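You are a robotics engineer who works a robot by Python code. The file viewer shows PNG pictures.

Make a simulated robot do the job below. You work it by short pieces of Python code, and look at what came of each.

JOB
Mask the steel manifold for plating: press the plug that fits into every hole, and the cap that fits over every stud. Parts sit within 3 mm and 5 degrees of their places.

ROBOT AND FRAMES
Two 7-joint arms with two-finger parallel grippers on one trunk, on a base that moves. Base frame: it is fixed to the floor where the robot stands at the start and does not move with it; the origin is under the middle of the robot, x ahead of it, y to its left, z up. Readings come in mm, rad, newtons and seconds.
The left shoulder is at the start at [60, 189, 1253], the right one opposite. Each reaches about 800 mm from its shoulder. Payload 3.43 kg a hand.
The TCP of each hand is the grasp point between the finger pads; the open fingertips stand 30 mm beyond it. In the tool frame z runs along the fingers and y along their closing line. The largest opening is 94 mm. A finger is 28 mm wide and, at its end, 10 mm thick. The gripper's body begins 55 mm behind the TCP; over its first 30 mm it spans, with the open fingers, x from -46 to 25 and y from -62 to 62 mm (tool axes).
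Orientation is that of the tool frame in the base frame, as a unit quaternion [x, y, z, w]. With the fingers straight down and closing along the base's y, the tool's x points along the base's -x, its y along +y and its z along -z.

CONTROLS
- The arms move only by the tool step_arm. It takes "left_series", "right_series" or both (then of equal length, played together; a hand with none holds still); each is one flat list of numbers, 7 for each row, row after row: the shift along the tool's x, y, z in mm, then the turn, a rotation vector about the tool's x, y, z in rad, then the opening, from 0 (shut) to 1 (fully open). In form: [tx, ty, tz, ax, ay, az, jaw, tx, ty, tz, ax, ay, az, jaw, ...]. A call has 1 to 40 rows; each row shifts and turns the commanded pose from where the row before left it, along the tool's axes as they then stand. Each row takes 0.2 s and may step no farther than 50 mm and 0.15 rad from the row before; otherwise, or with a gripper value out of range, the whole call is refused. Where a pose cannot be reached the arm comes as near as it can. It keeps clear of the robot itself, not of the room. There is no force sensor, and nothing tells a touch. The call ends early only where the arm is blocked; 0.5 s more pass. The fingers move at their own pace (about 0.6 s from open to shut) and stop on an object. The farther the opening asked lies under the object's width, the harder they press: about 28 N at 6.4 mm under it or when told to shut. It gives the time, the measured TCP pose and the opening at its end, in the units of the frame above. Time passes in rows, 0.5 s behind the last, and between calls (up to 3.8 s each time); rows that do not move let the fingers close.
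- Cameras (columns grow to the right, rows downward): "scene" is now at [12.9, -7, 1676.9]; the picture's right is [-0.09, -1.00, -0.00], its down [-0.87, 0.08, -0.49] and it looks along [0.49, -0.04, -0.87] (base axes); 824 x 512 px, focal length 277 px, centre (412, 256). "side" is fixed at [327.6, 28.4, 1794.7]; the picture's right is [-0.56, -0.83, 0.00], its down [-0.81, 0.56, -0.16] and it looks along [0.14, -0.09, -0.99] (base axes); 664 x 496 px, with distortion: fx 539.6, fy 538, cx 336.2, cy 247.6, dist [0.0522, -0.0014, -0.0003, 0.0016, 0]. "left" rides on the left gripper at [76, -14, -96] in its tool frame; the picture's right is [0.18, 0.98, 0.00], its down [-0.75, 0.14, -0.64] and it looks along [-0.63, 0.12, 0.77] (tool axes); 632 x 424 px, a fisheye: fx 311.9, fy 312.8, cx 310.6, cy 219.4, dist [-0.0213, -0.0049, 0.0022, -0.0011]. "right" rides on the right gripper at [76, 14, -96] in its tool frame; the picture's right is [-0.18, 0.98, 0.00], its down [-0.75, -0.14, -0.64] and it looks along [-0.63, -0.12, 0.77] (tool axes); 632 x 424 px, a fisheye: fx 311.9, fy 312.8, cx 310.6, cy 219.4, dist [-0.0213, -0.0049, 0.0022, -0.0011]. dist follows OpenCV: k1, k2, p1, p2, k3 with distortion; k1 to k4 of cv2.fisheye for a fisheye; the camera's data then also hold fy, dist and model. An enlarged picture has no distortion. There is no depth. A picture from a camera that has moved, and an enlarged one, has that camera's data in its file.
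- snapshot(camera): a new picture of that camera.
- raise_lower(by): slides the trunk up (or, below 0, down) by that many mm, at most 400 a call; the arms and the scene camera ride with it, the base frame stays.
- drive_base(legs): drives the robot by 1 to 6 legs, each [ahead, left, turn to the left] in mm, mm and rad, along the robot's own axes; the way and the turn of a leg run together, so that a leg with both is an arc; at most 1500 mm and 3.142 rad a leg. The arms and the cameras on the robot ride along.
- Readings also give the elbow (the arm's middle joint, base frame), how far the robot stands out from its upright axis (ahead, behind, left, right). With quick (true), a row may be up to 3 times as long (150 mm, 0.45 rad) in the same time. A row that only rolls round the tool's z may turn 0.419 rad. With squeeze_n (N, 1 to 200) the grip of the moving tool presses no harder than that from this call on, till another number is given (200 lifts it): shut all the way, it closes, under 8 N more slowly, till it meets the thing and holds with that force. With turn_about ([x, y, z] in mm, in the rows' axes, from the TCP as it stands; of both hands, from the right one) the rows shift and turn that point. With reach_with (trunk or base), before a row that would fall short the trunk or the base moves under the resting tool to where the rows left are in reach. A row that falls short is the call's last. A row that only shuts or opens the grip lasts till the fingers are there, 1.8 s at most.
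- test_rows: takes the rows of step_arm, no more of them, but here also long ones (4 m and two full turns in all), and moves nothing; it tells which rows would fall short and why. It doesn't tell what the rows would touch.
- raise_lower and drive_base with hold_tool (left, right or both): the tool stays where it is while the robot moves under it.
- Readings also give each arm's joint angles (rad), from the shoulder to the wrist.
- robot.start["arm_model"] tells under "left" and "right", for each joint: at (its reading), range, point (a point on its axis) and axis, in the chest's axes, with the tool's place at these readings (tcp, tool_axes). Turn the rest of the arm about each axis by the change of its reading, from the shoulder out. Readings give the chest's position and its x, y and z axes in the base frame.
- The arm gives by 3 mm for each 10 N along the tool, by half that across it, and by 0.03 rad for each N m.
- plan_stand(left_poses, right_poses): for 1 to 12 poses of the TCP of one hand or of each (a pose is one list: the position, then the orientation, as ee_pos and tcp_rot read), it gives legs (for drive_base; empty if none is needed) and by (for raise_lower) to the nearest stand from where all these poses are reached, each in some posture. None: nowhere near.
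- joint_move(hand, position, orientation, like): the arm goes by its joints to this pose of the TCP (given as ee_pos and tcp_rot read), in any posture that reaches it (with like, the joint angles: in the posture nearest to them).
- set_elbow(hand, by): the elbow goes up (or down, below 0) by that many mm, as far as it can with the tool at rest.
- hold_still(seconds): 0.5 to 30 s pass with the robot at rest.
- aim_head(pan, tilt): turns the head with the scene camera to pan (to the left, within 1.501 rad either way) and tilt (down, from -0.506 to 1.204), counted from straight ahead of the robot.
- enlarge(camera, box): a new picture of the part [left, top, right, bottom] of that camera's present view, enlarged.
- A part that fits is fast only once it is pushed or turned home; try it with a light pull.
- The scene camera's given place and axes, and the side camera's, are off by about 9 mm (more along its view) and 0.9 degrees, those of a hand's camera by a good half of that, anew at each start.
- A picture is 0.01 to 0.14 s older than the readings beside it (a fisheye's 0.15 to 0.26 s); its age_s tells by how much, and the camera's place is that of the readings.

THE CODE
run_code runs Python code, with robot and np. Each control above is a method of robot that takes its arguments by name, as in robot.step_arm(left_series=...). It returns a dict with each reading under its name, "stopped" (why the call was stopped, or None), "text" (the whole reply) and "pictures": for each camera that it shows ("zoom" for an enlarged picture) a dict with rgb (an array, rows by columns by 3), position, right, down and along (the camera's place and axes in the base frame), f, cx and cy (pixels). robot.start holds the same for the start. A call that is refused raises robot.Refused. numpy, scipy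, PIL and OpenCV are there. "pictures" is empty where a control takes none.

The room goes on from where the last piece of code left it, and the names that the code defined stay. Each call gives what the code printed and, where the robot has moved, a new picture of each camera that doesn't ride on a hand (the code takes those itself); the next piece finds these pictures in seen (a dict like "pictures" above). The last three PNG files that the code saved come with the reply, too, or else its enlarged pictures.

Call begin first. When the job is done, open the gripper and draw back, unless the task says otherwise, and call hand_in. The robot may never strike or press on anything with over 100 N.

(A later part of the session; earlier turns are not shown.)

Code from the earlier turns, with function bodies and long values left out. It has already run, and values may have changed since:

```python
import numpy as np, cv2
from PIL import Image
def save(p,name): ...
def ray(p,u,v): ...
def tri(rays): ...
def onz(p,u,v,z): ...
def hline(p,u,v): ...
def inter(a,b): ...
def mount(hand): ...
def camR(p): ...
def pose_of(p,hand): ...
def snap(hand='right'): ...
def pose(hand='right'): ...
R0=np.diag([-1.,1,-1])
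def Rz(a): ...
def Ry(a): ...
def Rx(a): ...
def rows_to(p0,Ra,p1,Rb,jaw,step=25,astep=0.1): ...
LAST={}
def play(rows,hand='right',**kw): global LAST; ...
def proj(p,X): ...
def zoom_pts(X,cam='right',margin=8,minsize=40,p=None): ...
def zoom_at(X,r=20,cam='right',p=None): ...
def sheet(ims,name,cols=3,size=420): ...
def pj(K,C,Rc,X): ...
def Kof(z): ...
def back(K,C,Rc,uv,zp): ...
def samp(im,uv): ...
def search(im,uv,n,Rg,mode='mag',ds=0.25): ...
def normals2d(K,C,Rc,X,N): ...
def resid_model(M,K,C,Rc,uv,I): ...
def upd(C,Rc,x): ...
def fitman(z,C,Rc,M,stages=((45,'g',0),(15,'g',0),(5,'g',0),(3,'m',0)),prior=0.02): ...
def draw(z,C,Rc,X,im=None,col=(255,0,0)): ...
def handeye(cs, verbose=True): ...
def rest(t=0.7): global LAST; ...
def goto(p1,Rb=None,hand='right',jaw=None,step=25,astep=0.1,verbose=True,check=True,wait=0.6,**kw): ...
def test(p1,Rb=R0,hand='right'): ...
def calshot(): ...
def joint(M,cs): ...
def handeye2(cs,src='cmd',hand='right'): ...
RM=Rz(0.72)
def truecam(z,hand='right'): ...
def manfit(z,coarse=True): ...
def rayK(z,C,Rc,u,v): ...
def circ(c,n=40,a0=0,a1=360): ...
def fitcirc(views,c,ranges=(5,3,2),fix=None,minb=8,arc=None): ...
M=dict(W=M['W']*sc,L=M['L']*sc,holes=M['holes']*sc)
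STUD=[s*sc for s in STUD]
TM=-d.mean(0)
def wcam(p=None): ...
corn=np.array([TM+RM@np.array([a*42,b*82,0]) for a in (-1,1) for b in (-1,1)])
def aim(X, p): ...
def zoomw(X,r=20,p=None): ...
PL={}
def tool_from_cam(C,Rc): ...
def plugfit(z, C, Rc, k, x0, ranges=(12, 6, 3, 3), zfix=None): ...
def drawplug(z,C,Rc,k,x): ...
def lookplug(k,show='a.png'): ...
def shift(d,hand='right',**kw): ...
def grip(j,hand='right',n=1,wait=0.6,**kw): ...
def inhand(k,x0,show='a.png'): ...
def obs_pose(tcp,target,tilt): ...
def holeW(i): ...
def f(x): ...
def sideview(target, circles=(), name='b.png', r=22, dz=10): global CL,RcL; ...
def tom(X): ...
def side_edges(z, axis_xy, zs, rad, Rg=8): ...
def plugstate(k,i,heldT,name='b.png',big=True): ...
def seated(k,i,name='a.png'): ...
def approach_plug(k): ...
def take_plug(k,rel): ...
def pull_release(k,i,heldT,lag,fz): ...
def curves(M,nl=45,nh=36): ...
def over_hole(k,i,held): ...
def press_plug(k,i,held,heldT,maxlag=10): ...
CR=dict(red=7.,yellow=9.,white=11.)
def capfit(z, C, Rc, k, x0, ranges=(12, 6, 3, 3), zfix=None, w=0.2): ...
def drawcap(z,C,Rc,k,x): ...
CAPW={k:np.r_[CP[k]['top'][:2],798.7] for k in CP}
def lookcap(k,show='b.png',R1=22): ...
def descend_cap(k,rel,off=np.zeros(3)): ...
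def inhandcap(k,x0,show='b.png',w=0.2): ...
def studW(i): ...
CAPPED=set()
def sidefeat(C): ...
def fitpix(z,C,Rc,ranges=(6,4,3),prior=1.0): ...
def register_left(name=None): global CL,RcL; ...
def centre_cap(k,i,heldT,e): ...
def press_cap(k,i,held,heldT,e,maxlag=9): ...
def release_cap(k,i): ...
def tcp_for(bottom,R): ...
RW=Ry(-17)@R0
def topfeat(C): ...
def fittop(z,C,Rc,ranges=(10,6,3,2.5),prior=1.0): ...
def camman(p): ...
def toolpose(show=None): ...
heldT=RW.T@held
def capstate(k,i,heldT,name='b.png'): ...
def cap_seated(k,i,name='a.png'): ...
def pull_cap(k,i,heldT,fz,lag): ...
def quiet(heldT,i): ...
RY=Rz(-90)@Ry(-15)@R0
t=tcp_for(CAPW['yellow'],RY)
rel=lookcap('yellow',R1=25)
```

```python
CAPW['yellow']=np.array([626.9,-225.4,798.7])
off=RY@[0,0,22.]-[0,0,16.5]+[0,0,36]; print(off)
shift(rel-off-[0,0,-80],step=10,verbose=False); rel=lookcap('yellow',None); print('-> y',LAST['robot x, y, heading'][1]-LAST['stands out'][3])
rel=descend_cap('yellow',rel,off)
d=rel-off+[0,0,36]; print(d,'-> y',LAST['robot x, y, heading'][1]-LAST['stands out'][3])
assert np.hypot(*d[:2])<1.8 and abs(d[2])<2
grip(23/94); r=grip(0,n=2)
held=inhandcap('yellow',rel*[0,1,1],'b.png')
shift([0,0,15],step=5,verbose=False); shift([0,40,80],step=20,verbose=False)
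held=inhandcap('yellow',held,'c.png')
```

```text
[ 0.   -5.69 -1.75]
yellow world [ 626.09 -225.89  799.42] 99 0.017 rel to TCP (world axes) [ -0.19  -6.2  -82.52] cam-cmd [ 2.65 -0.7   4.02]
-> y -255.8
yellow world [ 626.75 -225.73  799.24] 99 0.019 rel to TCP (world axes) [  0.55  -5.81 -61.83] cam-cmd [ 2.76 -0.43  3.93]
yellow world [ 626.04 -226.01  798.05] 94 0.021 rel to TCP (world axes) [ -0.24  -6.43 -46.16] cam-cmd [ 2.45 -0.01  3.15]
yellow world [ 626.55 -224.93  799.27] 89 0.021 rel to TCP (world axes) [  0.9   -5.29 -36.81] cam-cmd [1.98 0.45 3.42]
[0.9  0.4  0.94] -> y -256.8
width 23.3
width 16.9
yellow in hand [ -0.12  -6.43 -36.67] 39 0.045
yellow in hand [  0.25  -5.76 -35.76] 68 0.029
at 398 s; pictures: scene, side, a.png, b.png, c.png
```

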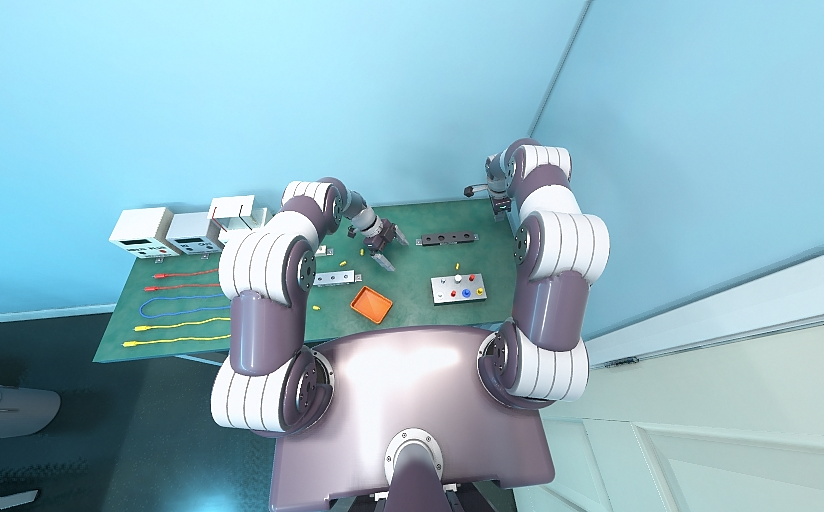

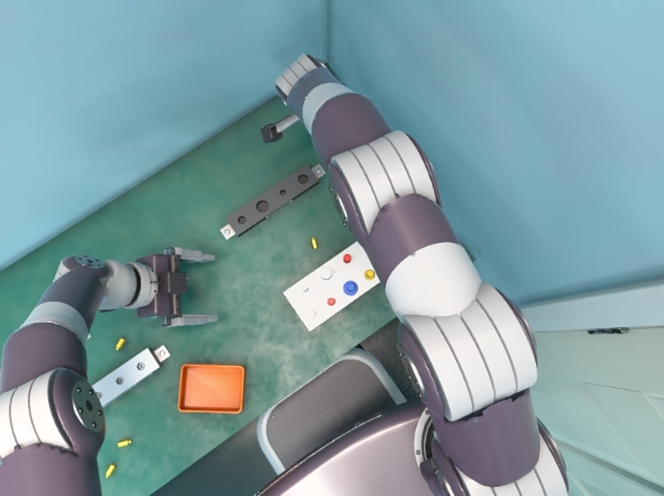

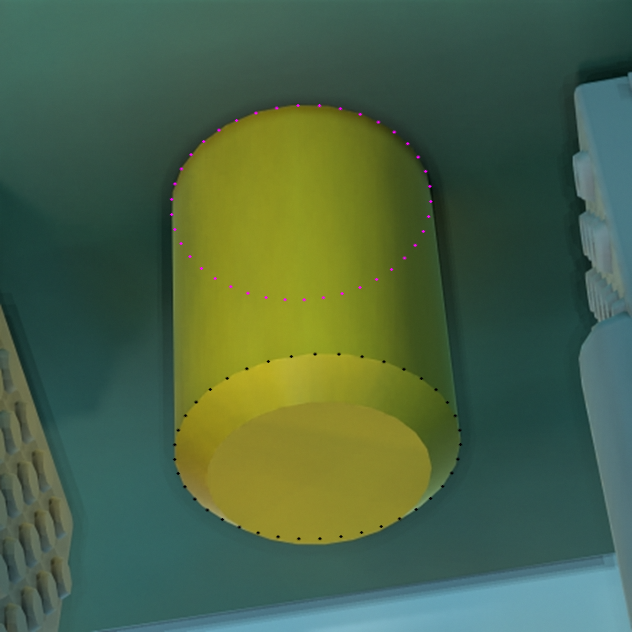

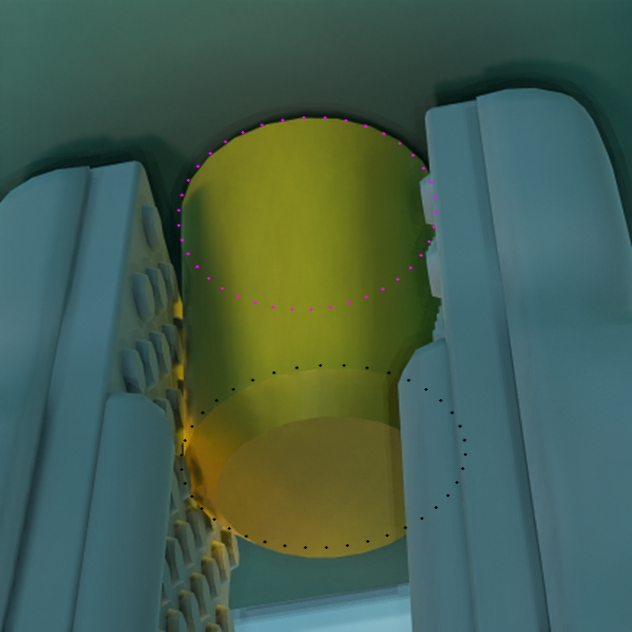

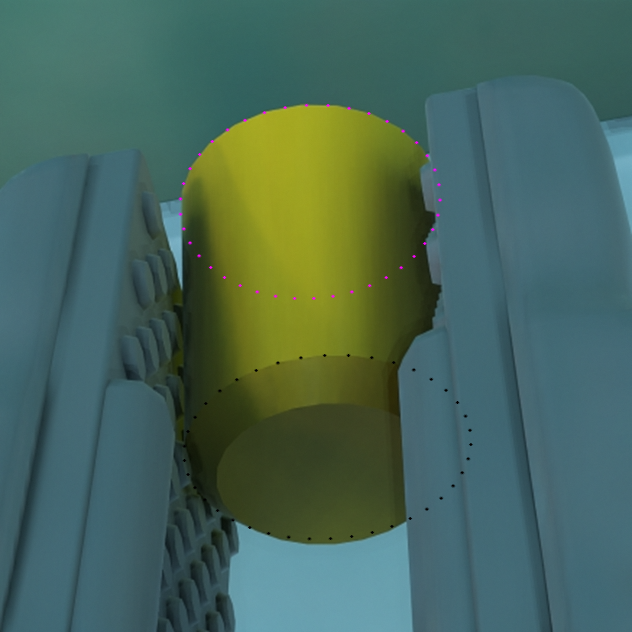

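```python
RY2=Ry(-15)@R0
held=Rz(90)@np.array([0.15,-6.3,-36.4]); heldT=RY2.T@held; print(held)
goto((590,-110,945),RY,verbose=False); goto((520,-60,945),RY2,verbose=False)
tgt=studW(2)-[0,0,18]-held+[-0.9,1.8,0]
goto((450,-20,935),RY2,verbose=False); goto(tgt+[0,0,60],RY2,verbose=False); goto(tgt+[0,0,31],RY2,step=10)
h2=inhandcap('yellow',held,'c.png')
register_left('a.png'); e=capstate('yellow',2,heldT); print(e)
```

```text
[  6.3    0.15 -36.4 ]
right cmd [428.1   18.1  898.06] cam-cmd [ 0.96 -1.03  3.62] [ 0.08  0.2  -0.14] read-cmd [ 1.4  -0.1   3.24] w 16.9
yellow in hand [  5.99   0.13 -36.01] 71 0.028
left reg [-1.51 -1.23 -1.45] 191
tool [428.98  17.77 901.45] tilt [ 0.08  0.21 -0.11] vis-cmd [ 0.87 -0.32  3.39] vis-read [-0.09  0.71 -0.22] inl 277
rim rel stud foot [-0.14  1.52 34.35]; side off 0.26 r 8.89
[-0.14  1.52 34.35]
at 409 s; pictures: scene, side, c.png, a.png, b.png
```

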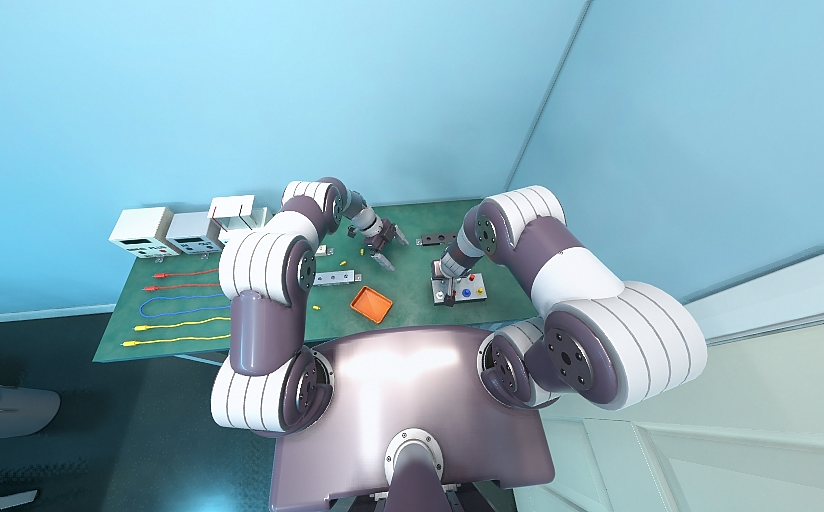

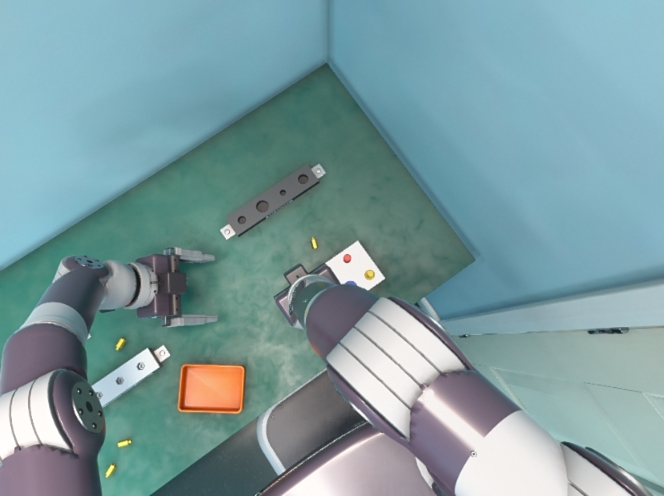

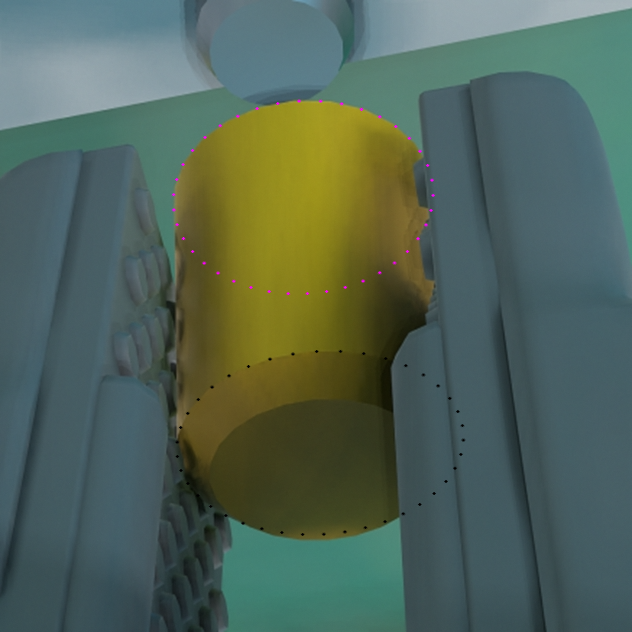

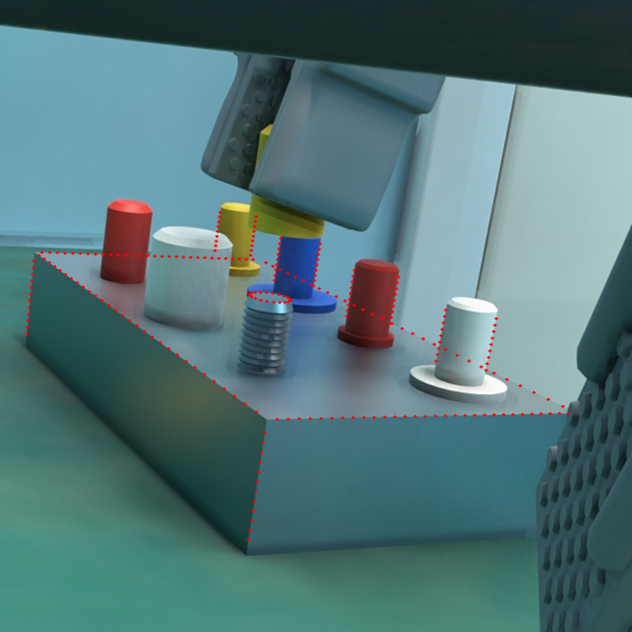

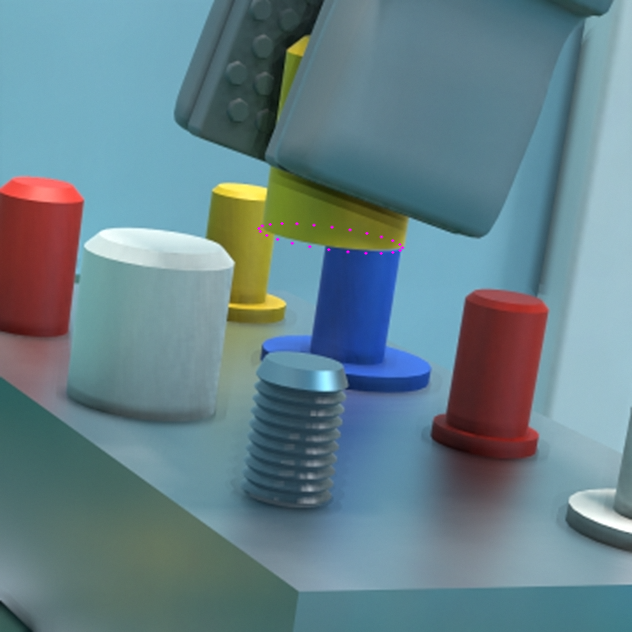

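```python
held=h2.copy(); heldT=RY2.T@held
e=capstate('yellow',2,heldT,None); e=centre_cap('yellow',2,heldT,e)
```

```text
tool [428.97  17.78 901.45] tilt [ 0.07  0.21 -0.11] vis-cmd [ 0.87 -0.32  3.39] vis-read [-0.09  0.72 -0.23] inl 278
rim rel stud foot [-0.45  1.5  34.74]; side off -0.01 r 8.90
tool [429.42  15.97 891.62] tilt [ 0.04  0.22 -0.1 ] vis-cmd [ 0.84 -0.63  3.81] vis-read [ 0.65 -0.12  0.37] inl 270
rim rel stud foot [-0.04 -0.34 24.92]; side off -0.05 r 9.01
tool [429.49  15.92 888.3 ] tilt [-0.01  0.31 -0.13] vis-cmd [ 0.88 -0.95  3.6 ] vis-read [ 0.45 -0.25 -0.34] inl 266
rim rel stud foot [-0.02 -0.41 21.58]; side off -0.01 r 8.97
tool [429.55  15.95 885.61] tilt [-0.03  0.31 -0.13] vis-cmd [ 0.93 -1.25  2.99] vis-read [0.56 0.04 1.13] inl 260
rim rel stud foot [ 0.04 -0.4  18.89]; side off 0.02 r 8.95
e [ 0.04 -0.4  18.89]
at 413 s; pictures: scene, side, b.png
```

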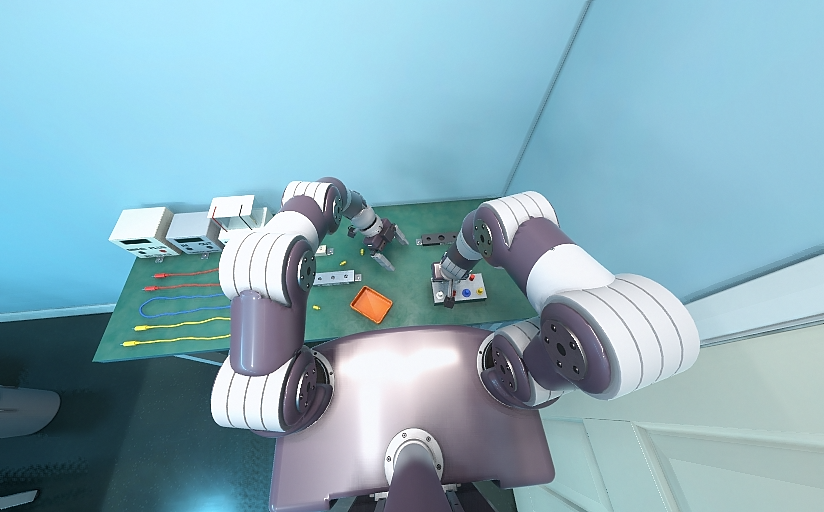

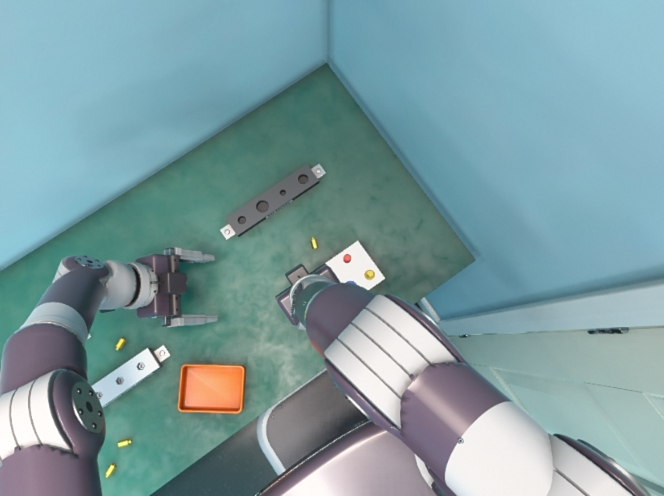

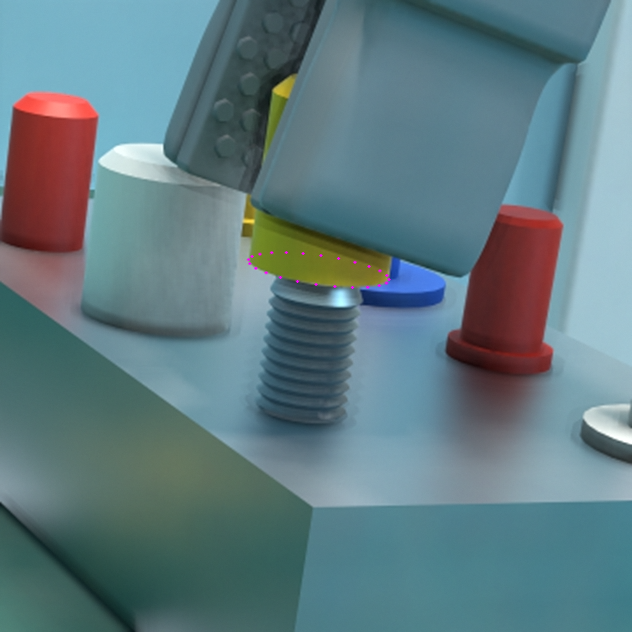

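```python
CAPPED.add(2)
shift([0,0.15,-5],step=2,verbose=False); b,l=quiet(heldT,2)
assert b[2]<15.5
shift([0,0,-6],step=2,verbose=False); b,l1=quiet(heldT,2)
shift([0,0,-(b[2]-2)],step=2,verbose=False); b,l0=quiet(heldT,2)
for dz in (-2,-1.5,-1.5,-1.5,-1.5):
    shift([0,0,dz],verbose=False); b,l=quiet(heldT,2)
rest(1.5); b,l=quiet(heldT,2)
e=capstate('yellow',2,heldT,'b.png'); print(l0,l1)
```

```text
rim [-0.13 -0.28 14.39] vis-cmd z 3.49 tilt [ 0.03  0.25 -0.11]
rim [ 0.64 -0.07  8.14] vis-cmd z 3.24 tilt [ 0.06  0.28 -0.11]
rim [ 0.25 -0.38  1.6 ] vis-cmd z 2.84 tilt [ 0.05  0.21 -0.11]
rim [0.09 0.16 0.2 ] vis-cmd z 3.43 tilt [ 0.11  0.25 -0.13]
rim [0.09 0.16 0.19] vis-cmd z 4.92 tilt [ 0.12  0.18 -0.11]
rim [0.1  0.16 0.19] vis-cmd z 6.41 tilt [ 0.1   0.12 -0.06]
rim [0.12 0.13 0.14] vis-cmd z 7.86 tilt [ 0.07  0.1  -0.03]
rim [0.17 0.13 0.12] vis-cmd z 9.34 tilt [ 0.08  0.02 -0.09]
rim [0.18 0.13 0.11] vis-cmd z 9.32 tilt [ 0.07  0.02 -0.09]
tool [429.5   16.41 866.81] tilt [ 0.08  0.01 -0.09] vis-cmd [ 0.88 -0.94  9.33] vis-read [ 1.33  0.5  -0.77] inl 261
rim rel stud foot [0.18 0.13 0.12]; side off -0.02 r 8.93
2.83605571215503 3.2382100288020865
at 425 s; pictures: scene, side, b.png
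```

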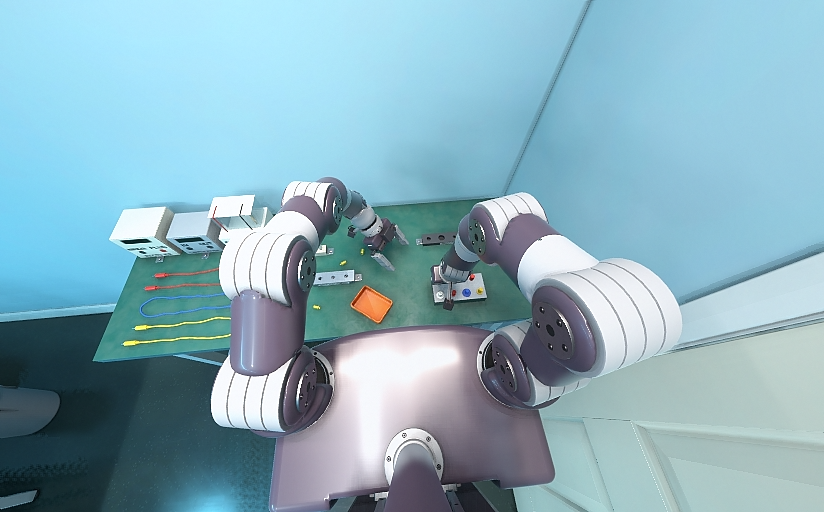

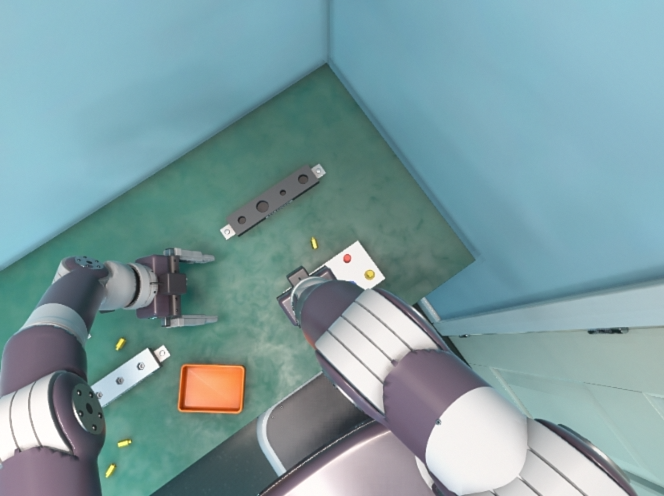

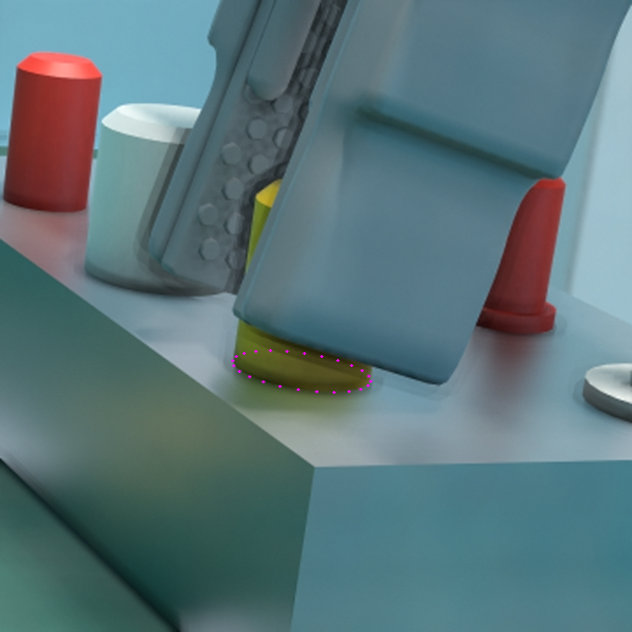

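```python
for dz in (4,2,1,0.6,0.5):
    shift([0,0,dz],step=1,verbose=False); b,l=quiet(heldT,2)
    if b[2]>0.9: break
assert b[2]<0.7
shift([0,0,-5],step=1.5,verbose=False); b,l=quiet(heldT,2)
shift([0,0,2.3],step=1.5,verbose=False); b,l=quiet(heldT,2)
grip(28/94,n=2); shift([0,0,25],step=8,verbose=False); shift([0,0,32],step=15,verbose=False)
cap_seated('yellow',2)
```

```text
rim [0.18 0.12 0.13] vis-cmd z 5.35 tilt [ 0.1   0.13 -0.07]
rim [0.17 0.12 0.13] vis-cmd z 3.36 tilt [ 0.11  0.18 -0.07]
rim [0.17 0.14 0.13] vis-cmd z 2.36 tilt [ 0.04  0.22 -0.08]
rim [0.36 0.15 2.32] vis-cmd z 3.95 tilt [ 0.05  0.23 -0.11]
Traceback (most recent call last):
  File "code69", line 4, in <module>
    assert b[2]<0.7
           ^^^^^^^^
AssertionError
at 430 s; pictures: scene, side, 1934_zoom.png, 1940_zoom.png, 1946_zoom.png
```

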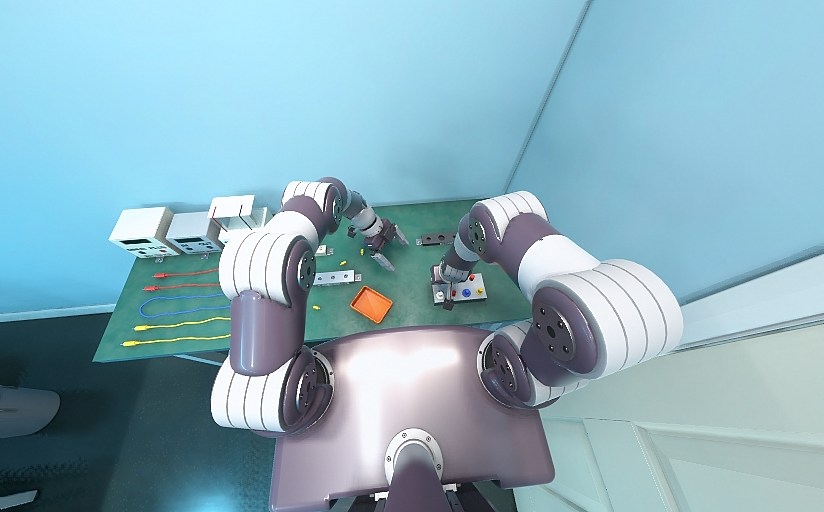

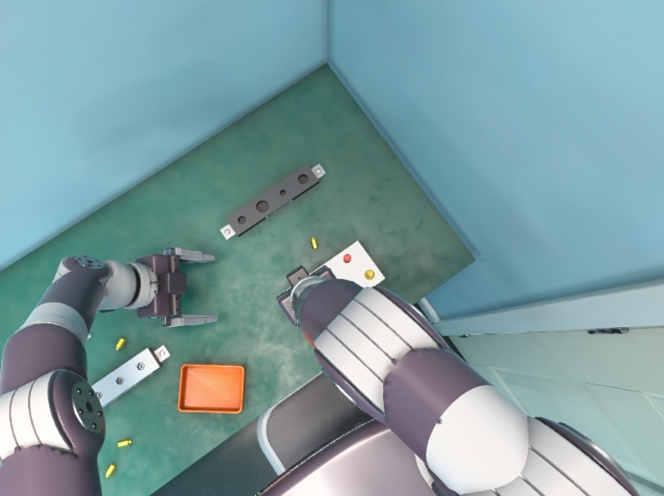

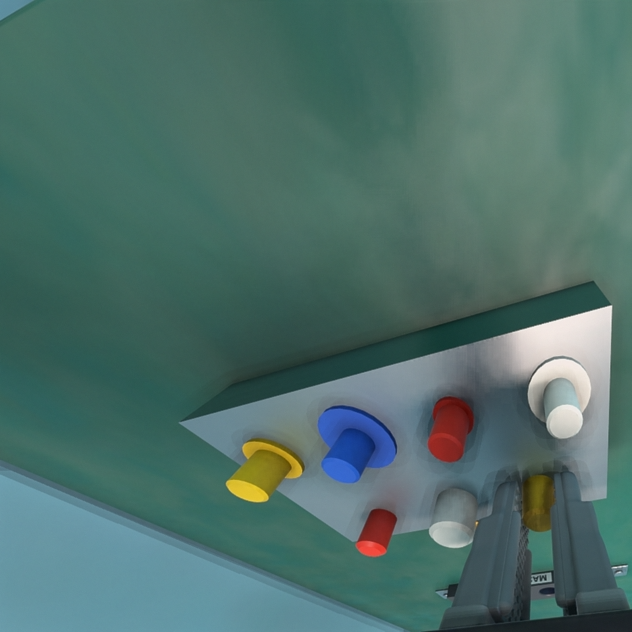

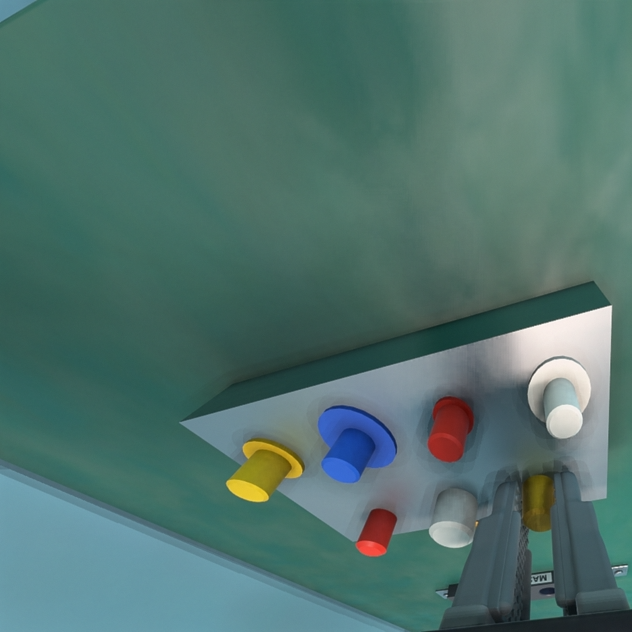

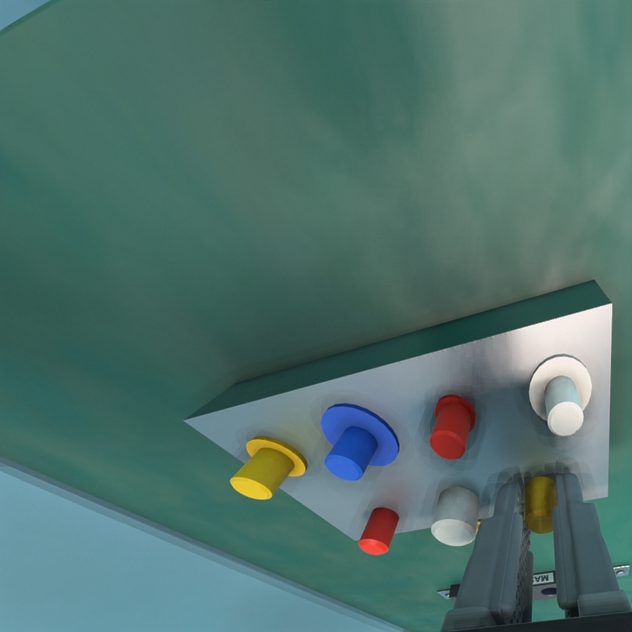

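```python
shift([0,0,8],step=2,verbose=False); b,l=quiet(heldT,2)
shift([0,0,24.5-b[2]],step=3,verbose=False); b,l=quiet(heldT,2)
rest(1.0)
shift(RM@(-b*[0.5,0.5,0]+[0,0,20-b[2]]),step=2,verbose=False); e=capstate('yellow',2,heldT,'a.png')
for j in range(2):
    if np.hypot(*e[:2])<0.6: break
    shift(RM@(-e*[0.6,0.6,0]+[0,0,-0.4]),verbose=False); e=capstate('yellow',2,heldT,'a.png')
assert np.hypot(*e[:2])<0.75
shift([0,0,-6],step=2,verbose=False); b,l=quiet(heldT,2)
assert b[2]<15.5
shift([0,0,-(b[2]-3)],step=2,verbose=False); b,l0=quiet(heldT,2)
for dz in (-1.5,-1.5,-1.5,-2,-2):
    shift([0,0,dz],verbose=False); b,l=quiet(heldT,2)
rest(1.5); b,l=quiet(heldT,2)
e=capstate('yellow',2,heldT,'b.png'); print(l0)
```

```text
rim [ 0.34 -0.56  9.46] vis-cmd z 3.10 tilt [ 0.16  0.22 -0.08]
rim [ 0.88 -0.03 24.9 ] vis-cmd z 3.49 tilt [ 0.07  0.18 -0.11]
tool [429.2   16.26 886.52] tilt [ 0.06  0.2  -0.1 ] vis-cmd [ 1.02 -1.1   3.31] vis-read [ 1.   -0.82 -0.1 ] inl 261
rim rel stud foot [-0.24 -0.02 19.82]; side off 0.10 r 8.97
rim [-0.08 -0.28 14.51] vis-cmd z 4.00 tilt [ 0.07  0.17 -0.1 ]
rim [ 0.17 -0.54  1.84] vis-cmd z 2.85 tilt [ 0.13  0.21 -0.09]
rim [ 0.19 -0.4   0.2 ] vis-cmd z 2.71 tilt [ 0.06  0.22 -0.11]
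rim [ 0.23 -0.38 -0.  ] vis-cmd z 4.00 tilt [ 0.04  0.17 -0.11]
rim [ 0.23 -0.35 -0.03] vis-cmd z 5.47 tilt [ 0.03  0.14 -0.13]
rim [0.17 0.13 0.11] vis-cmd z 7.61 tilt [ 0.06  0.06 -0.15]
rim [0.21 0.13 0.15] vis-cmd z 9.63 tilt [ 0.06 -0.05 -0.1 ]
rim [0.21 0.13 0.14] vis-cmd z 9.62 tilt [ 0.06 -0.04 -0.1 ]
tool [429.5   16.43 866.82] tilt [ 0.06 -0.04 -0.1 ] vis-cmd [ 1.32 -0.93  9.62] vis-read [ 0.04 -0.19 -0.19] inl 262
rim rel stud foot [0.21 0.14 0.14]; side off 0.01 r 8.93
2.8482657813898413
at 446 s; pictures: scene, side, a.png, b.png
```

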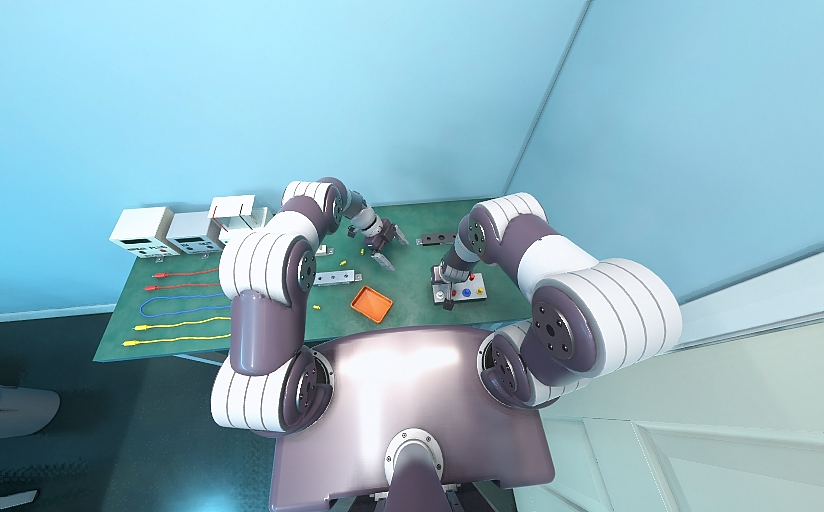

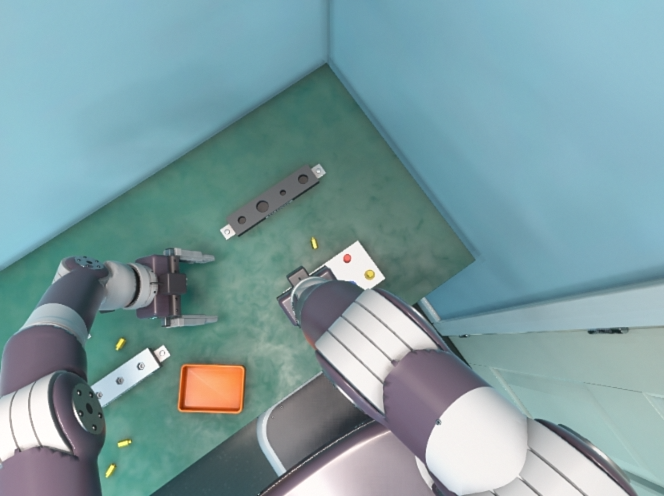

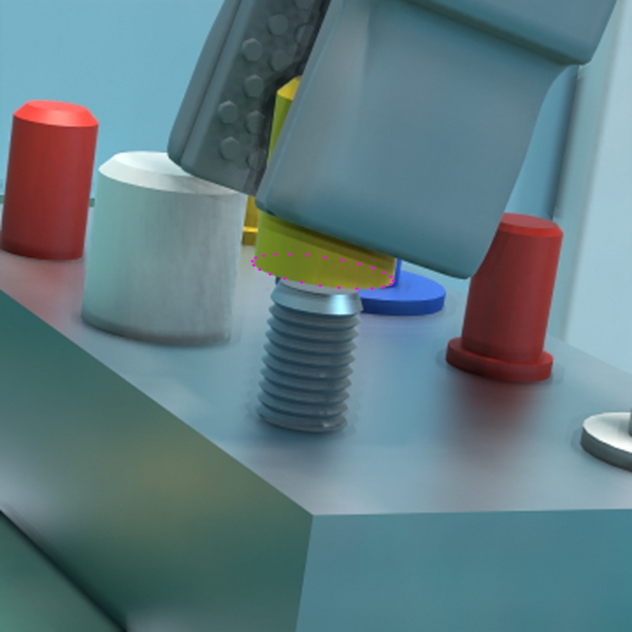

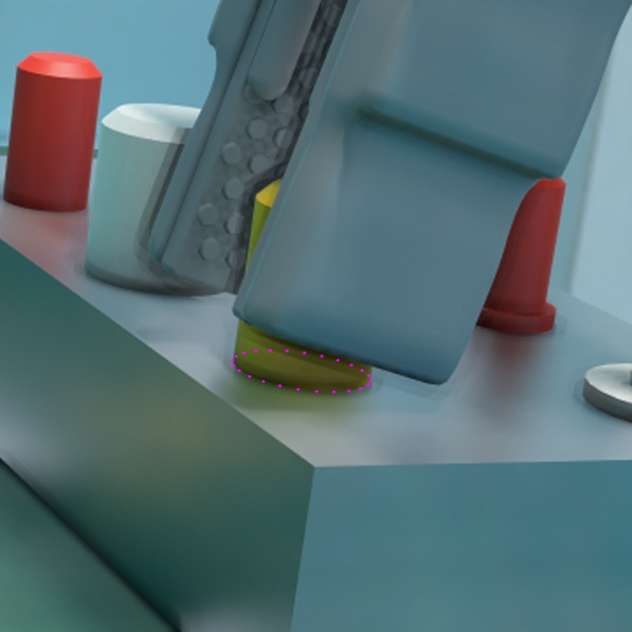

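```python
for dz in (4,1.8,0.8):
    shift([0,0,dz],step=1,verbose=False); b,l=quiet(heldT,2)
assert b[2]<0.4
shift([0,0,-1.3],verbose=False); b,l=quiet(heldT,2)
grip(28/94,n=2); shift([0,0,25],step=8,verbose=False); shift([0,0,35],step=15,verbose=False)
cap_seated('yellow',2)
```

```text
rim [0.22 0.14 0.18] vis-cmd z 5.67 tilt [ 0.1   0.06 -0.08]
rim [0.22 0.13 0.11] vis-cmd z 3.81 tilt [ 0.01  0.1  -0.09]
rim [0.21 0.11 0.13] vis-cmd z 3.03 tilt [ 0.1   0.13 -0.07]
rim [0.21 0.13 0.12] vis-cmd z 4.31 tilt [ 0.04  0.11 -0.11]
width 27.9
yellow cap seat [ 0.28  0.09 -0.01] 102 0.017
at 456 s; pictures: scene, side, a.png
```

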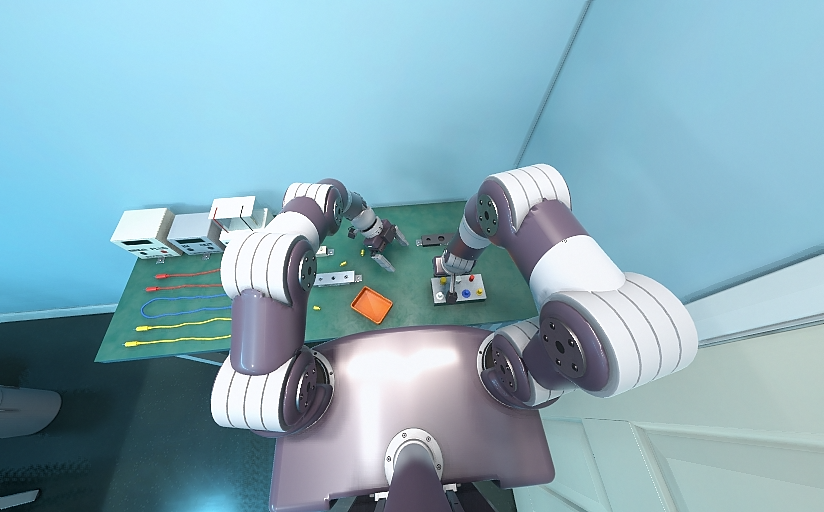

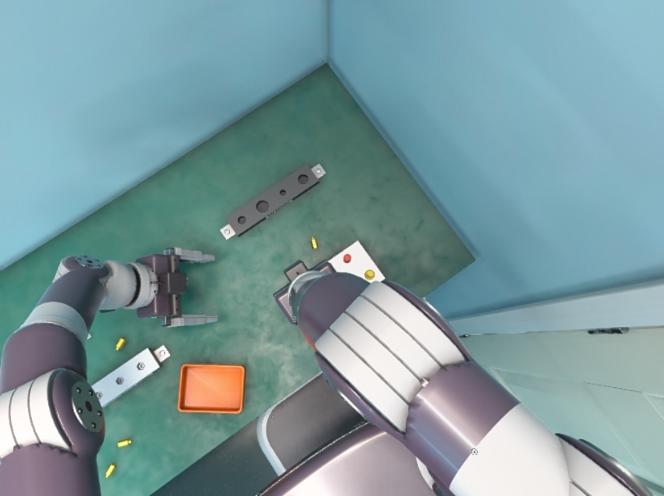

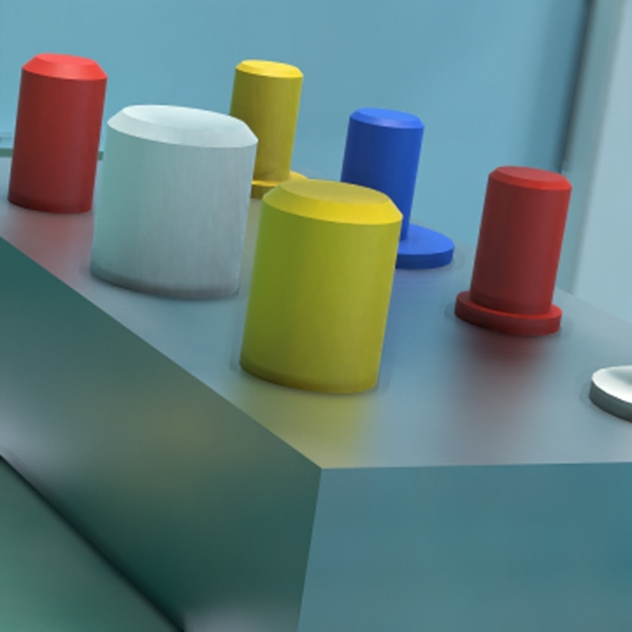

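```python
shift([0,0,25],verbose=False)
FV=[]
for pos in [(410,20,965),(440,-40,975),(420,-150,950)]:
    goto(pos,R0,jaw=1.0,verbose=False); p=snap(); zm,C,Rc,e_,Ii,r=(lambda z:(z,*manfit(z)))(zoom_pts(aim(corn,p),margin=12,p=p))
    FV.append(dict(zm=zm,C=C,Rc=Rc,pl=[zoomw(holeW(i)+[0,0,11],19,p) for i in range(4)],cp=[zoomw(studW(i)-[0,0,6],19,p) for i in range(3)]))
    print('manifold vs first fit',TM+RM@C-truecam(p)[0],'-> y',LAST['robot x, y, heading'][1]-LAST['stands out'][3])
for i,k in enumerate(['yellow','blue','red','white']):
    vs=[(v['pl'][i],v['C'],v['Rc']) for v in FV]; hx=M['holes'][i][:2]
    a,n,m=fitcirc(vs,[*hx,2.6,PL[k]['fl'][3]],ranges=(6,4,3),arc=lambda c:c>0); b,n2,m2=fitcirc(vs,[*hx,21.2,5.97],ranges=(6,4,3),arc=lambda c:c>0)
    print(k,'plug flange',a[:3]-np.r_[hx,0],'top',b[:3]-np.r_[hx,0],'tilt deg %.2f'%np.degrees(np.hypot(*(b-a)[:2])/18.5),round(m,3),round(m2,3))
for i,k in enumerate(['red','white','yellow']):
    vs=[(v['cp'][i],v['C'],v['Rc']) for v in FV]; hx=STUD[i][:2]
    b,n2,m2=fitcirc(vs,[*hx,22.2,CR[k]],ranges=(6,4,3),arc=lambda c:c>0); a,n,m=fitcirc(vs,[*hx,0.2,CR[k]],ranges=(6,4,3),arc=lambda c:c>0.2,fix={3:b[3]})
    print(k,'cap rim',a[:3]-np.r_[hx,0],'shoulder',b[:3]-np.r_[hx,0],'tilt deg %.2f'%np.degrees(np.hypot(*(b-a)[:2])/22),round(m,3),round(m2,3))
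save(FV[1]['zm'],'a.png'); save(zoom_pts(aim(np.r_[corn,corn-[0,0,32]],snap()),margin=10),'b.png')
Image.fromarray(zoom_pts(np.r_[corn,corn+[0,0,25]],'left',8)['rgb'][::-1,::-1]).save('c.png')
```

```text
manifold vs first fit [ 0.03 -0.39 -0.23] -> y -116.80000000000001
manifold vs first fit [-1.29 -1.44 -1.1 ] -> y -115.80000000000001
Traceback (most recent call last):
  File "code72", line 4, in <module>
    goto(pos,R0,jaw=1.0,verbose=False); p=snap(); zm,C,Rc,e_,Ii,r=(lambda z:(z,*manfit(z)))(zoom_pts(aim(corn,p),margin=12,p=p))
    ~~~~^^^^^^^^^^^^^^^^^^^^^^^^^^^^^^
  File "code13", line 13, in goto
    if 'every row' not in t: raise RuntimeError(t)
                             ^^^^^^^^^^^^^^^^^^^^^
RuntimeError: right hand would fall short: row 1 (row 1: joint 5 at its end (1 is at the shoulder); short by 23.0 mm and 0.017 rad; another posture of the arm reaches the last pose; with reach_with the robot looks for a place from which the rows are in reach)
at 462 s; pictures: scene, side, 2089_zoom.png, 2090_zoom.png, 2091_zoom.png
```

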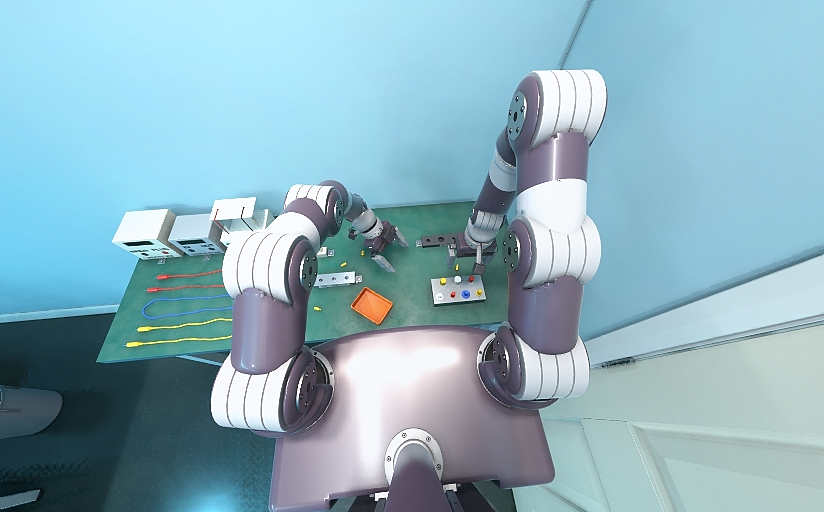

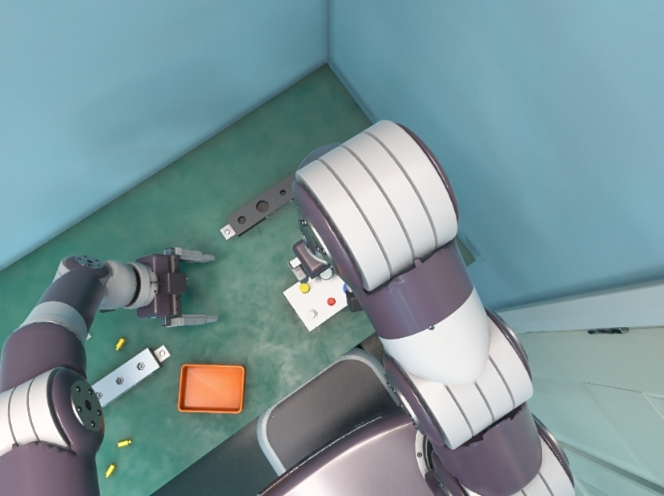

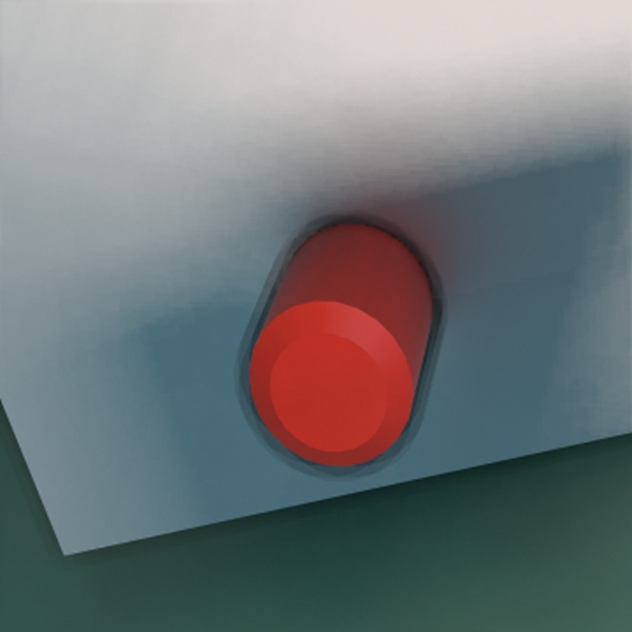

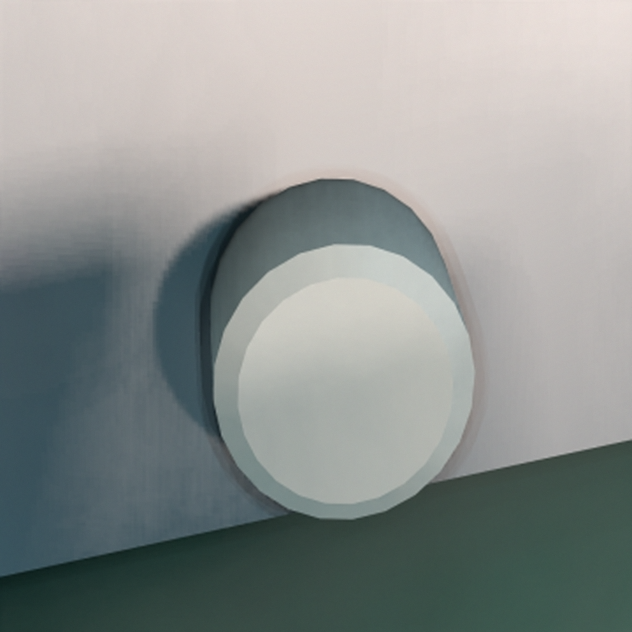

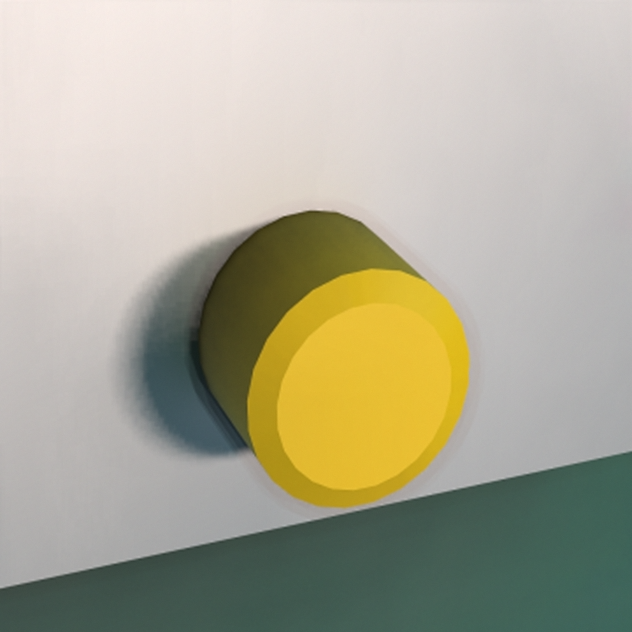

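```python
print(LAST['text'])
def report():
    for i,k in enumerate(['yellow','blue','red','white']):
        vs=[(v['pl'][i],v['C'],v['Rc']) for v in FV]; hx=M['holes'][i][:2]
        a,n,m=fitcirc(vs,[*hx,2.6,PL[k]['fl'][3]],ranges=(6,4,3),arc=lambda c:c>0); b,n2,m2=fitcirc(vs,[*hx,21.2,5.97],ranges=(6,4,3),arc=lambda c:c>0)
        print(k,'plug flange',a[:3]-np.r_[hx,0],'top',b[:3]-np.r_[hx,0],'tilt deg %.2f'%np.degrees(np.hypot(*(b-a)[:2])/18.5),round(m,3),round(m2,3))
    for i,k in enumerate(['red','white','yellow']):
        vs=[(v['cp'][i],v['C'],v['Rc']) for v in FV]; hx=STUD[i][:2]
        b,n2,m2=fitcirc(vs,[*hx,22.2,CR[k]],ranges=(6,4,3),arc=lambda c:c>0); a,n,m=fitcirc(vs,[*hx,0.2,CR[k]],ranges=(6,4,3),arc=lambda c:c>0.2,fix={3:b[3]})
        print(k,'cap rim',a[:3]-np.r_[hx,0],'shoulder',b[:3]-np.r_[hx,0],'tilt deg %.2f'%np.degrees(np.hypot(*(b-a)[:2])/22),round(m,3),round(m2,3))
report()
for pos in [(420,-150,950),(440,-150,975),(460,-150,975),(440,-40,1050),(450,-60,990)]: print(pos,test(pos,R0)[:150])
save(FV[1]['zm'],'a.png')
Image.fromarray(zoom_pts(np.r_[corn,corn+[0,0,25]],'left',8)['rgb'][::-1,::-1]).save('c.png')
```

```text
time_s: 462.2
left_ee_pos: [534.4, 166.5, 879.0]
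left_tcp_rot: [0.823, 0.482, -0.26, 0.15]
left_gripper_width: 94.0
left_joint angles: [-0.166, 1.031, 0.752, 0.791, 0.724, 0.944, -2.468]
left_elbow: [417.0, 299.3, 1258.5]
right_ee_pos: [444.0, -42.2, 977.7]
right_tcp_rot: [0.002, 1.0, 0.009, 0.005]
right_gripper_width: 93.8
right_joint angles: [0.038, 0.815, -0.106, 2.358, -2.875, -0.066, 2.843]
right_elbow: [384.2, -43.7, 1452.1]
trunk travel left (down, up): [-817.0, 173.0]
robot x, y, heading: [77.9, 149.2, 0.002]
stands out: [571.0, 244.0, 264.0, 265.0]
chest position: [81.0, 152.6, 1243.7]
chest axes: [[1.0, 0.0038, -0.0022], [-0.0038, 1.0, 0.0003], [0.0022, -0.0003, 1.0]]
head pan, tilt: [-0.091, 1.061]
yellow plug flange [0.07 0.06 2.61] top [ 0.05  0.07 21.17] tilt deg 0.06 0.029 0.03
blue plug flange [-0.05  0.21  2.94] top [ 0.01  0.08 21.22] tilt deg 0.45 0.033 0.02
red plug flange [0.04 0.05 2.71] top [ 0.02  0.06 21.27] tilt deg 0.09 0.025 0.018
white plug flange [0.08 0.17 2.45] top [ 0.02  0.05 21.09] tilt deg 0.43 0.036 0.022
red cap rim [ 0.15 -0.01  0.1 ] shoulder [ 0.07  0.04 22.28] tilt deg 0.27 0.02 0.017
white cap rim [0.05 0.08 0.32] shoulder [ 0.02  0.06 22.37] tilt deg 0.11 0.015 0.025
yellow cap rim [0.08 0.14 0.29] shoulder [ 0.03  0.07 22.4 ] tilt deg 0.23 0.024 0.021
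(420, -150, 950) right hand would fall short: row 1 (row 1: joint 5 at its end (1 is at the shoulder); short by 38.0 mm and 0.017 rad; another posture of the arm reach
(440, -150, 975) right hand would fall short: row 1, 3 (row 1: joint 5 at its end (1 is at the shoulder); short by 37.0 mm and 0.017 rad; another posture of the arm re
(460, -150, 975) right hand would fall short: row 1, 2, 3 (row 1: joint 5 at its end (1 is at the shoulder); short by 26.0 mm and 0.035 rad; another posture of the arm
(440, -40, 1050) right hand would fall short: row 1, 2 (row 1: joint 5 at its end (1 is at the shoulder); short by 38.0 mm and 0.017 rad; another posture of the arm re
(450, -60, 990) right hand would fall short: row 1 (row 1: joint 5 at its end (1 is at the shoulder); short by 27.0 mm and 0.017 rad; another posture of the arm reach
at 462 s; pictures: scene, side, a.png, c.png
```

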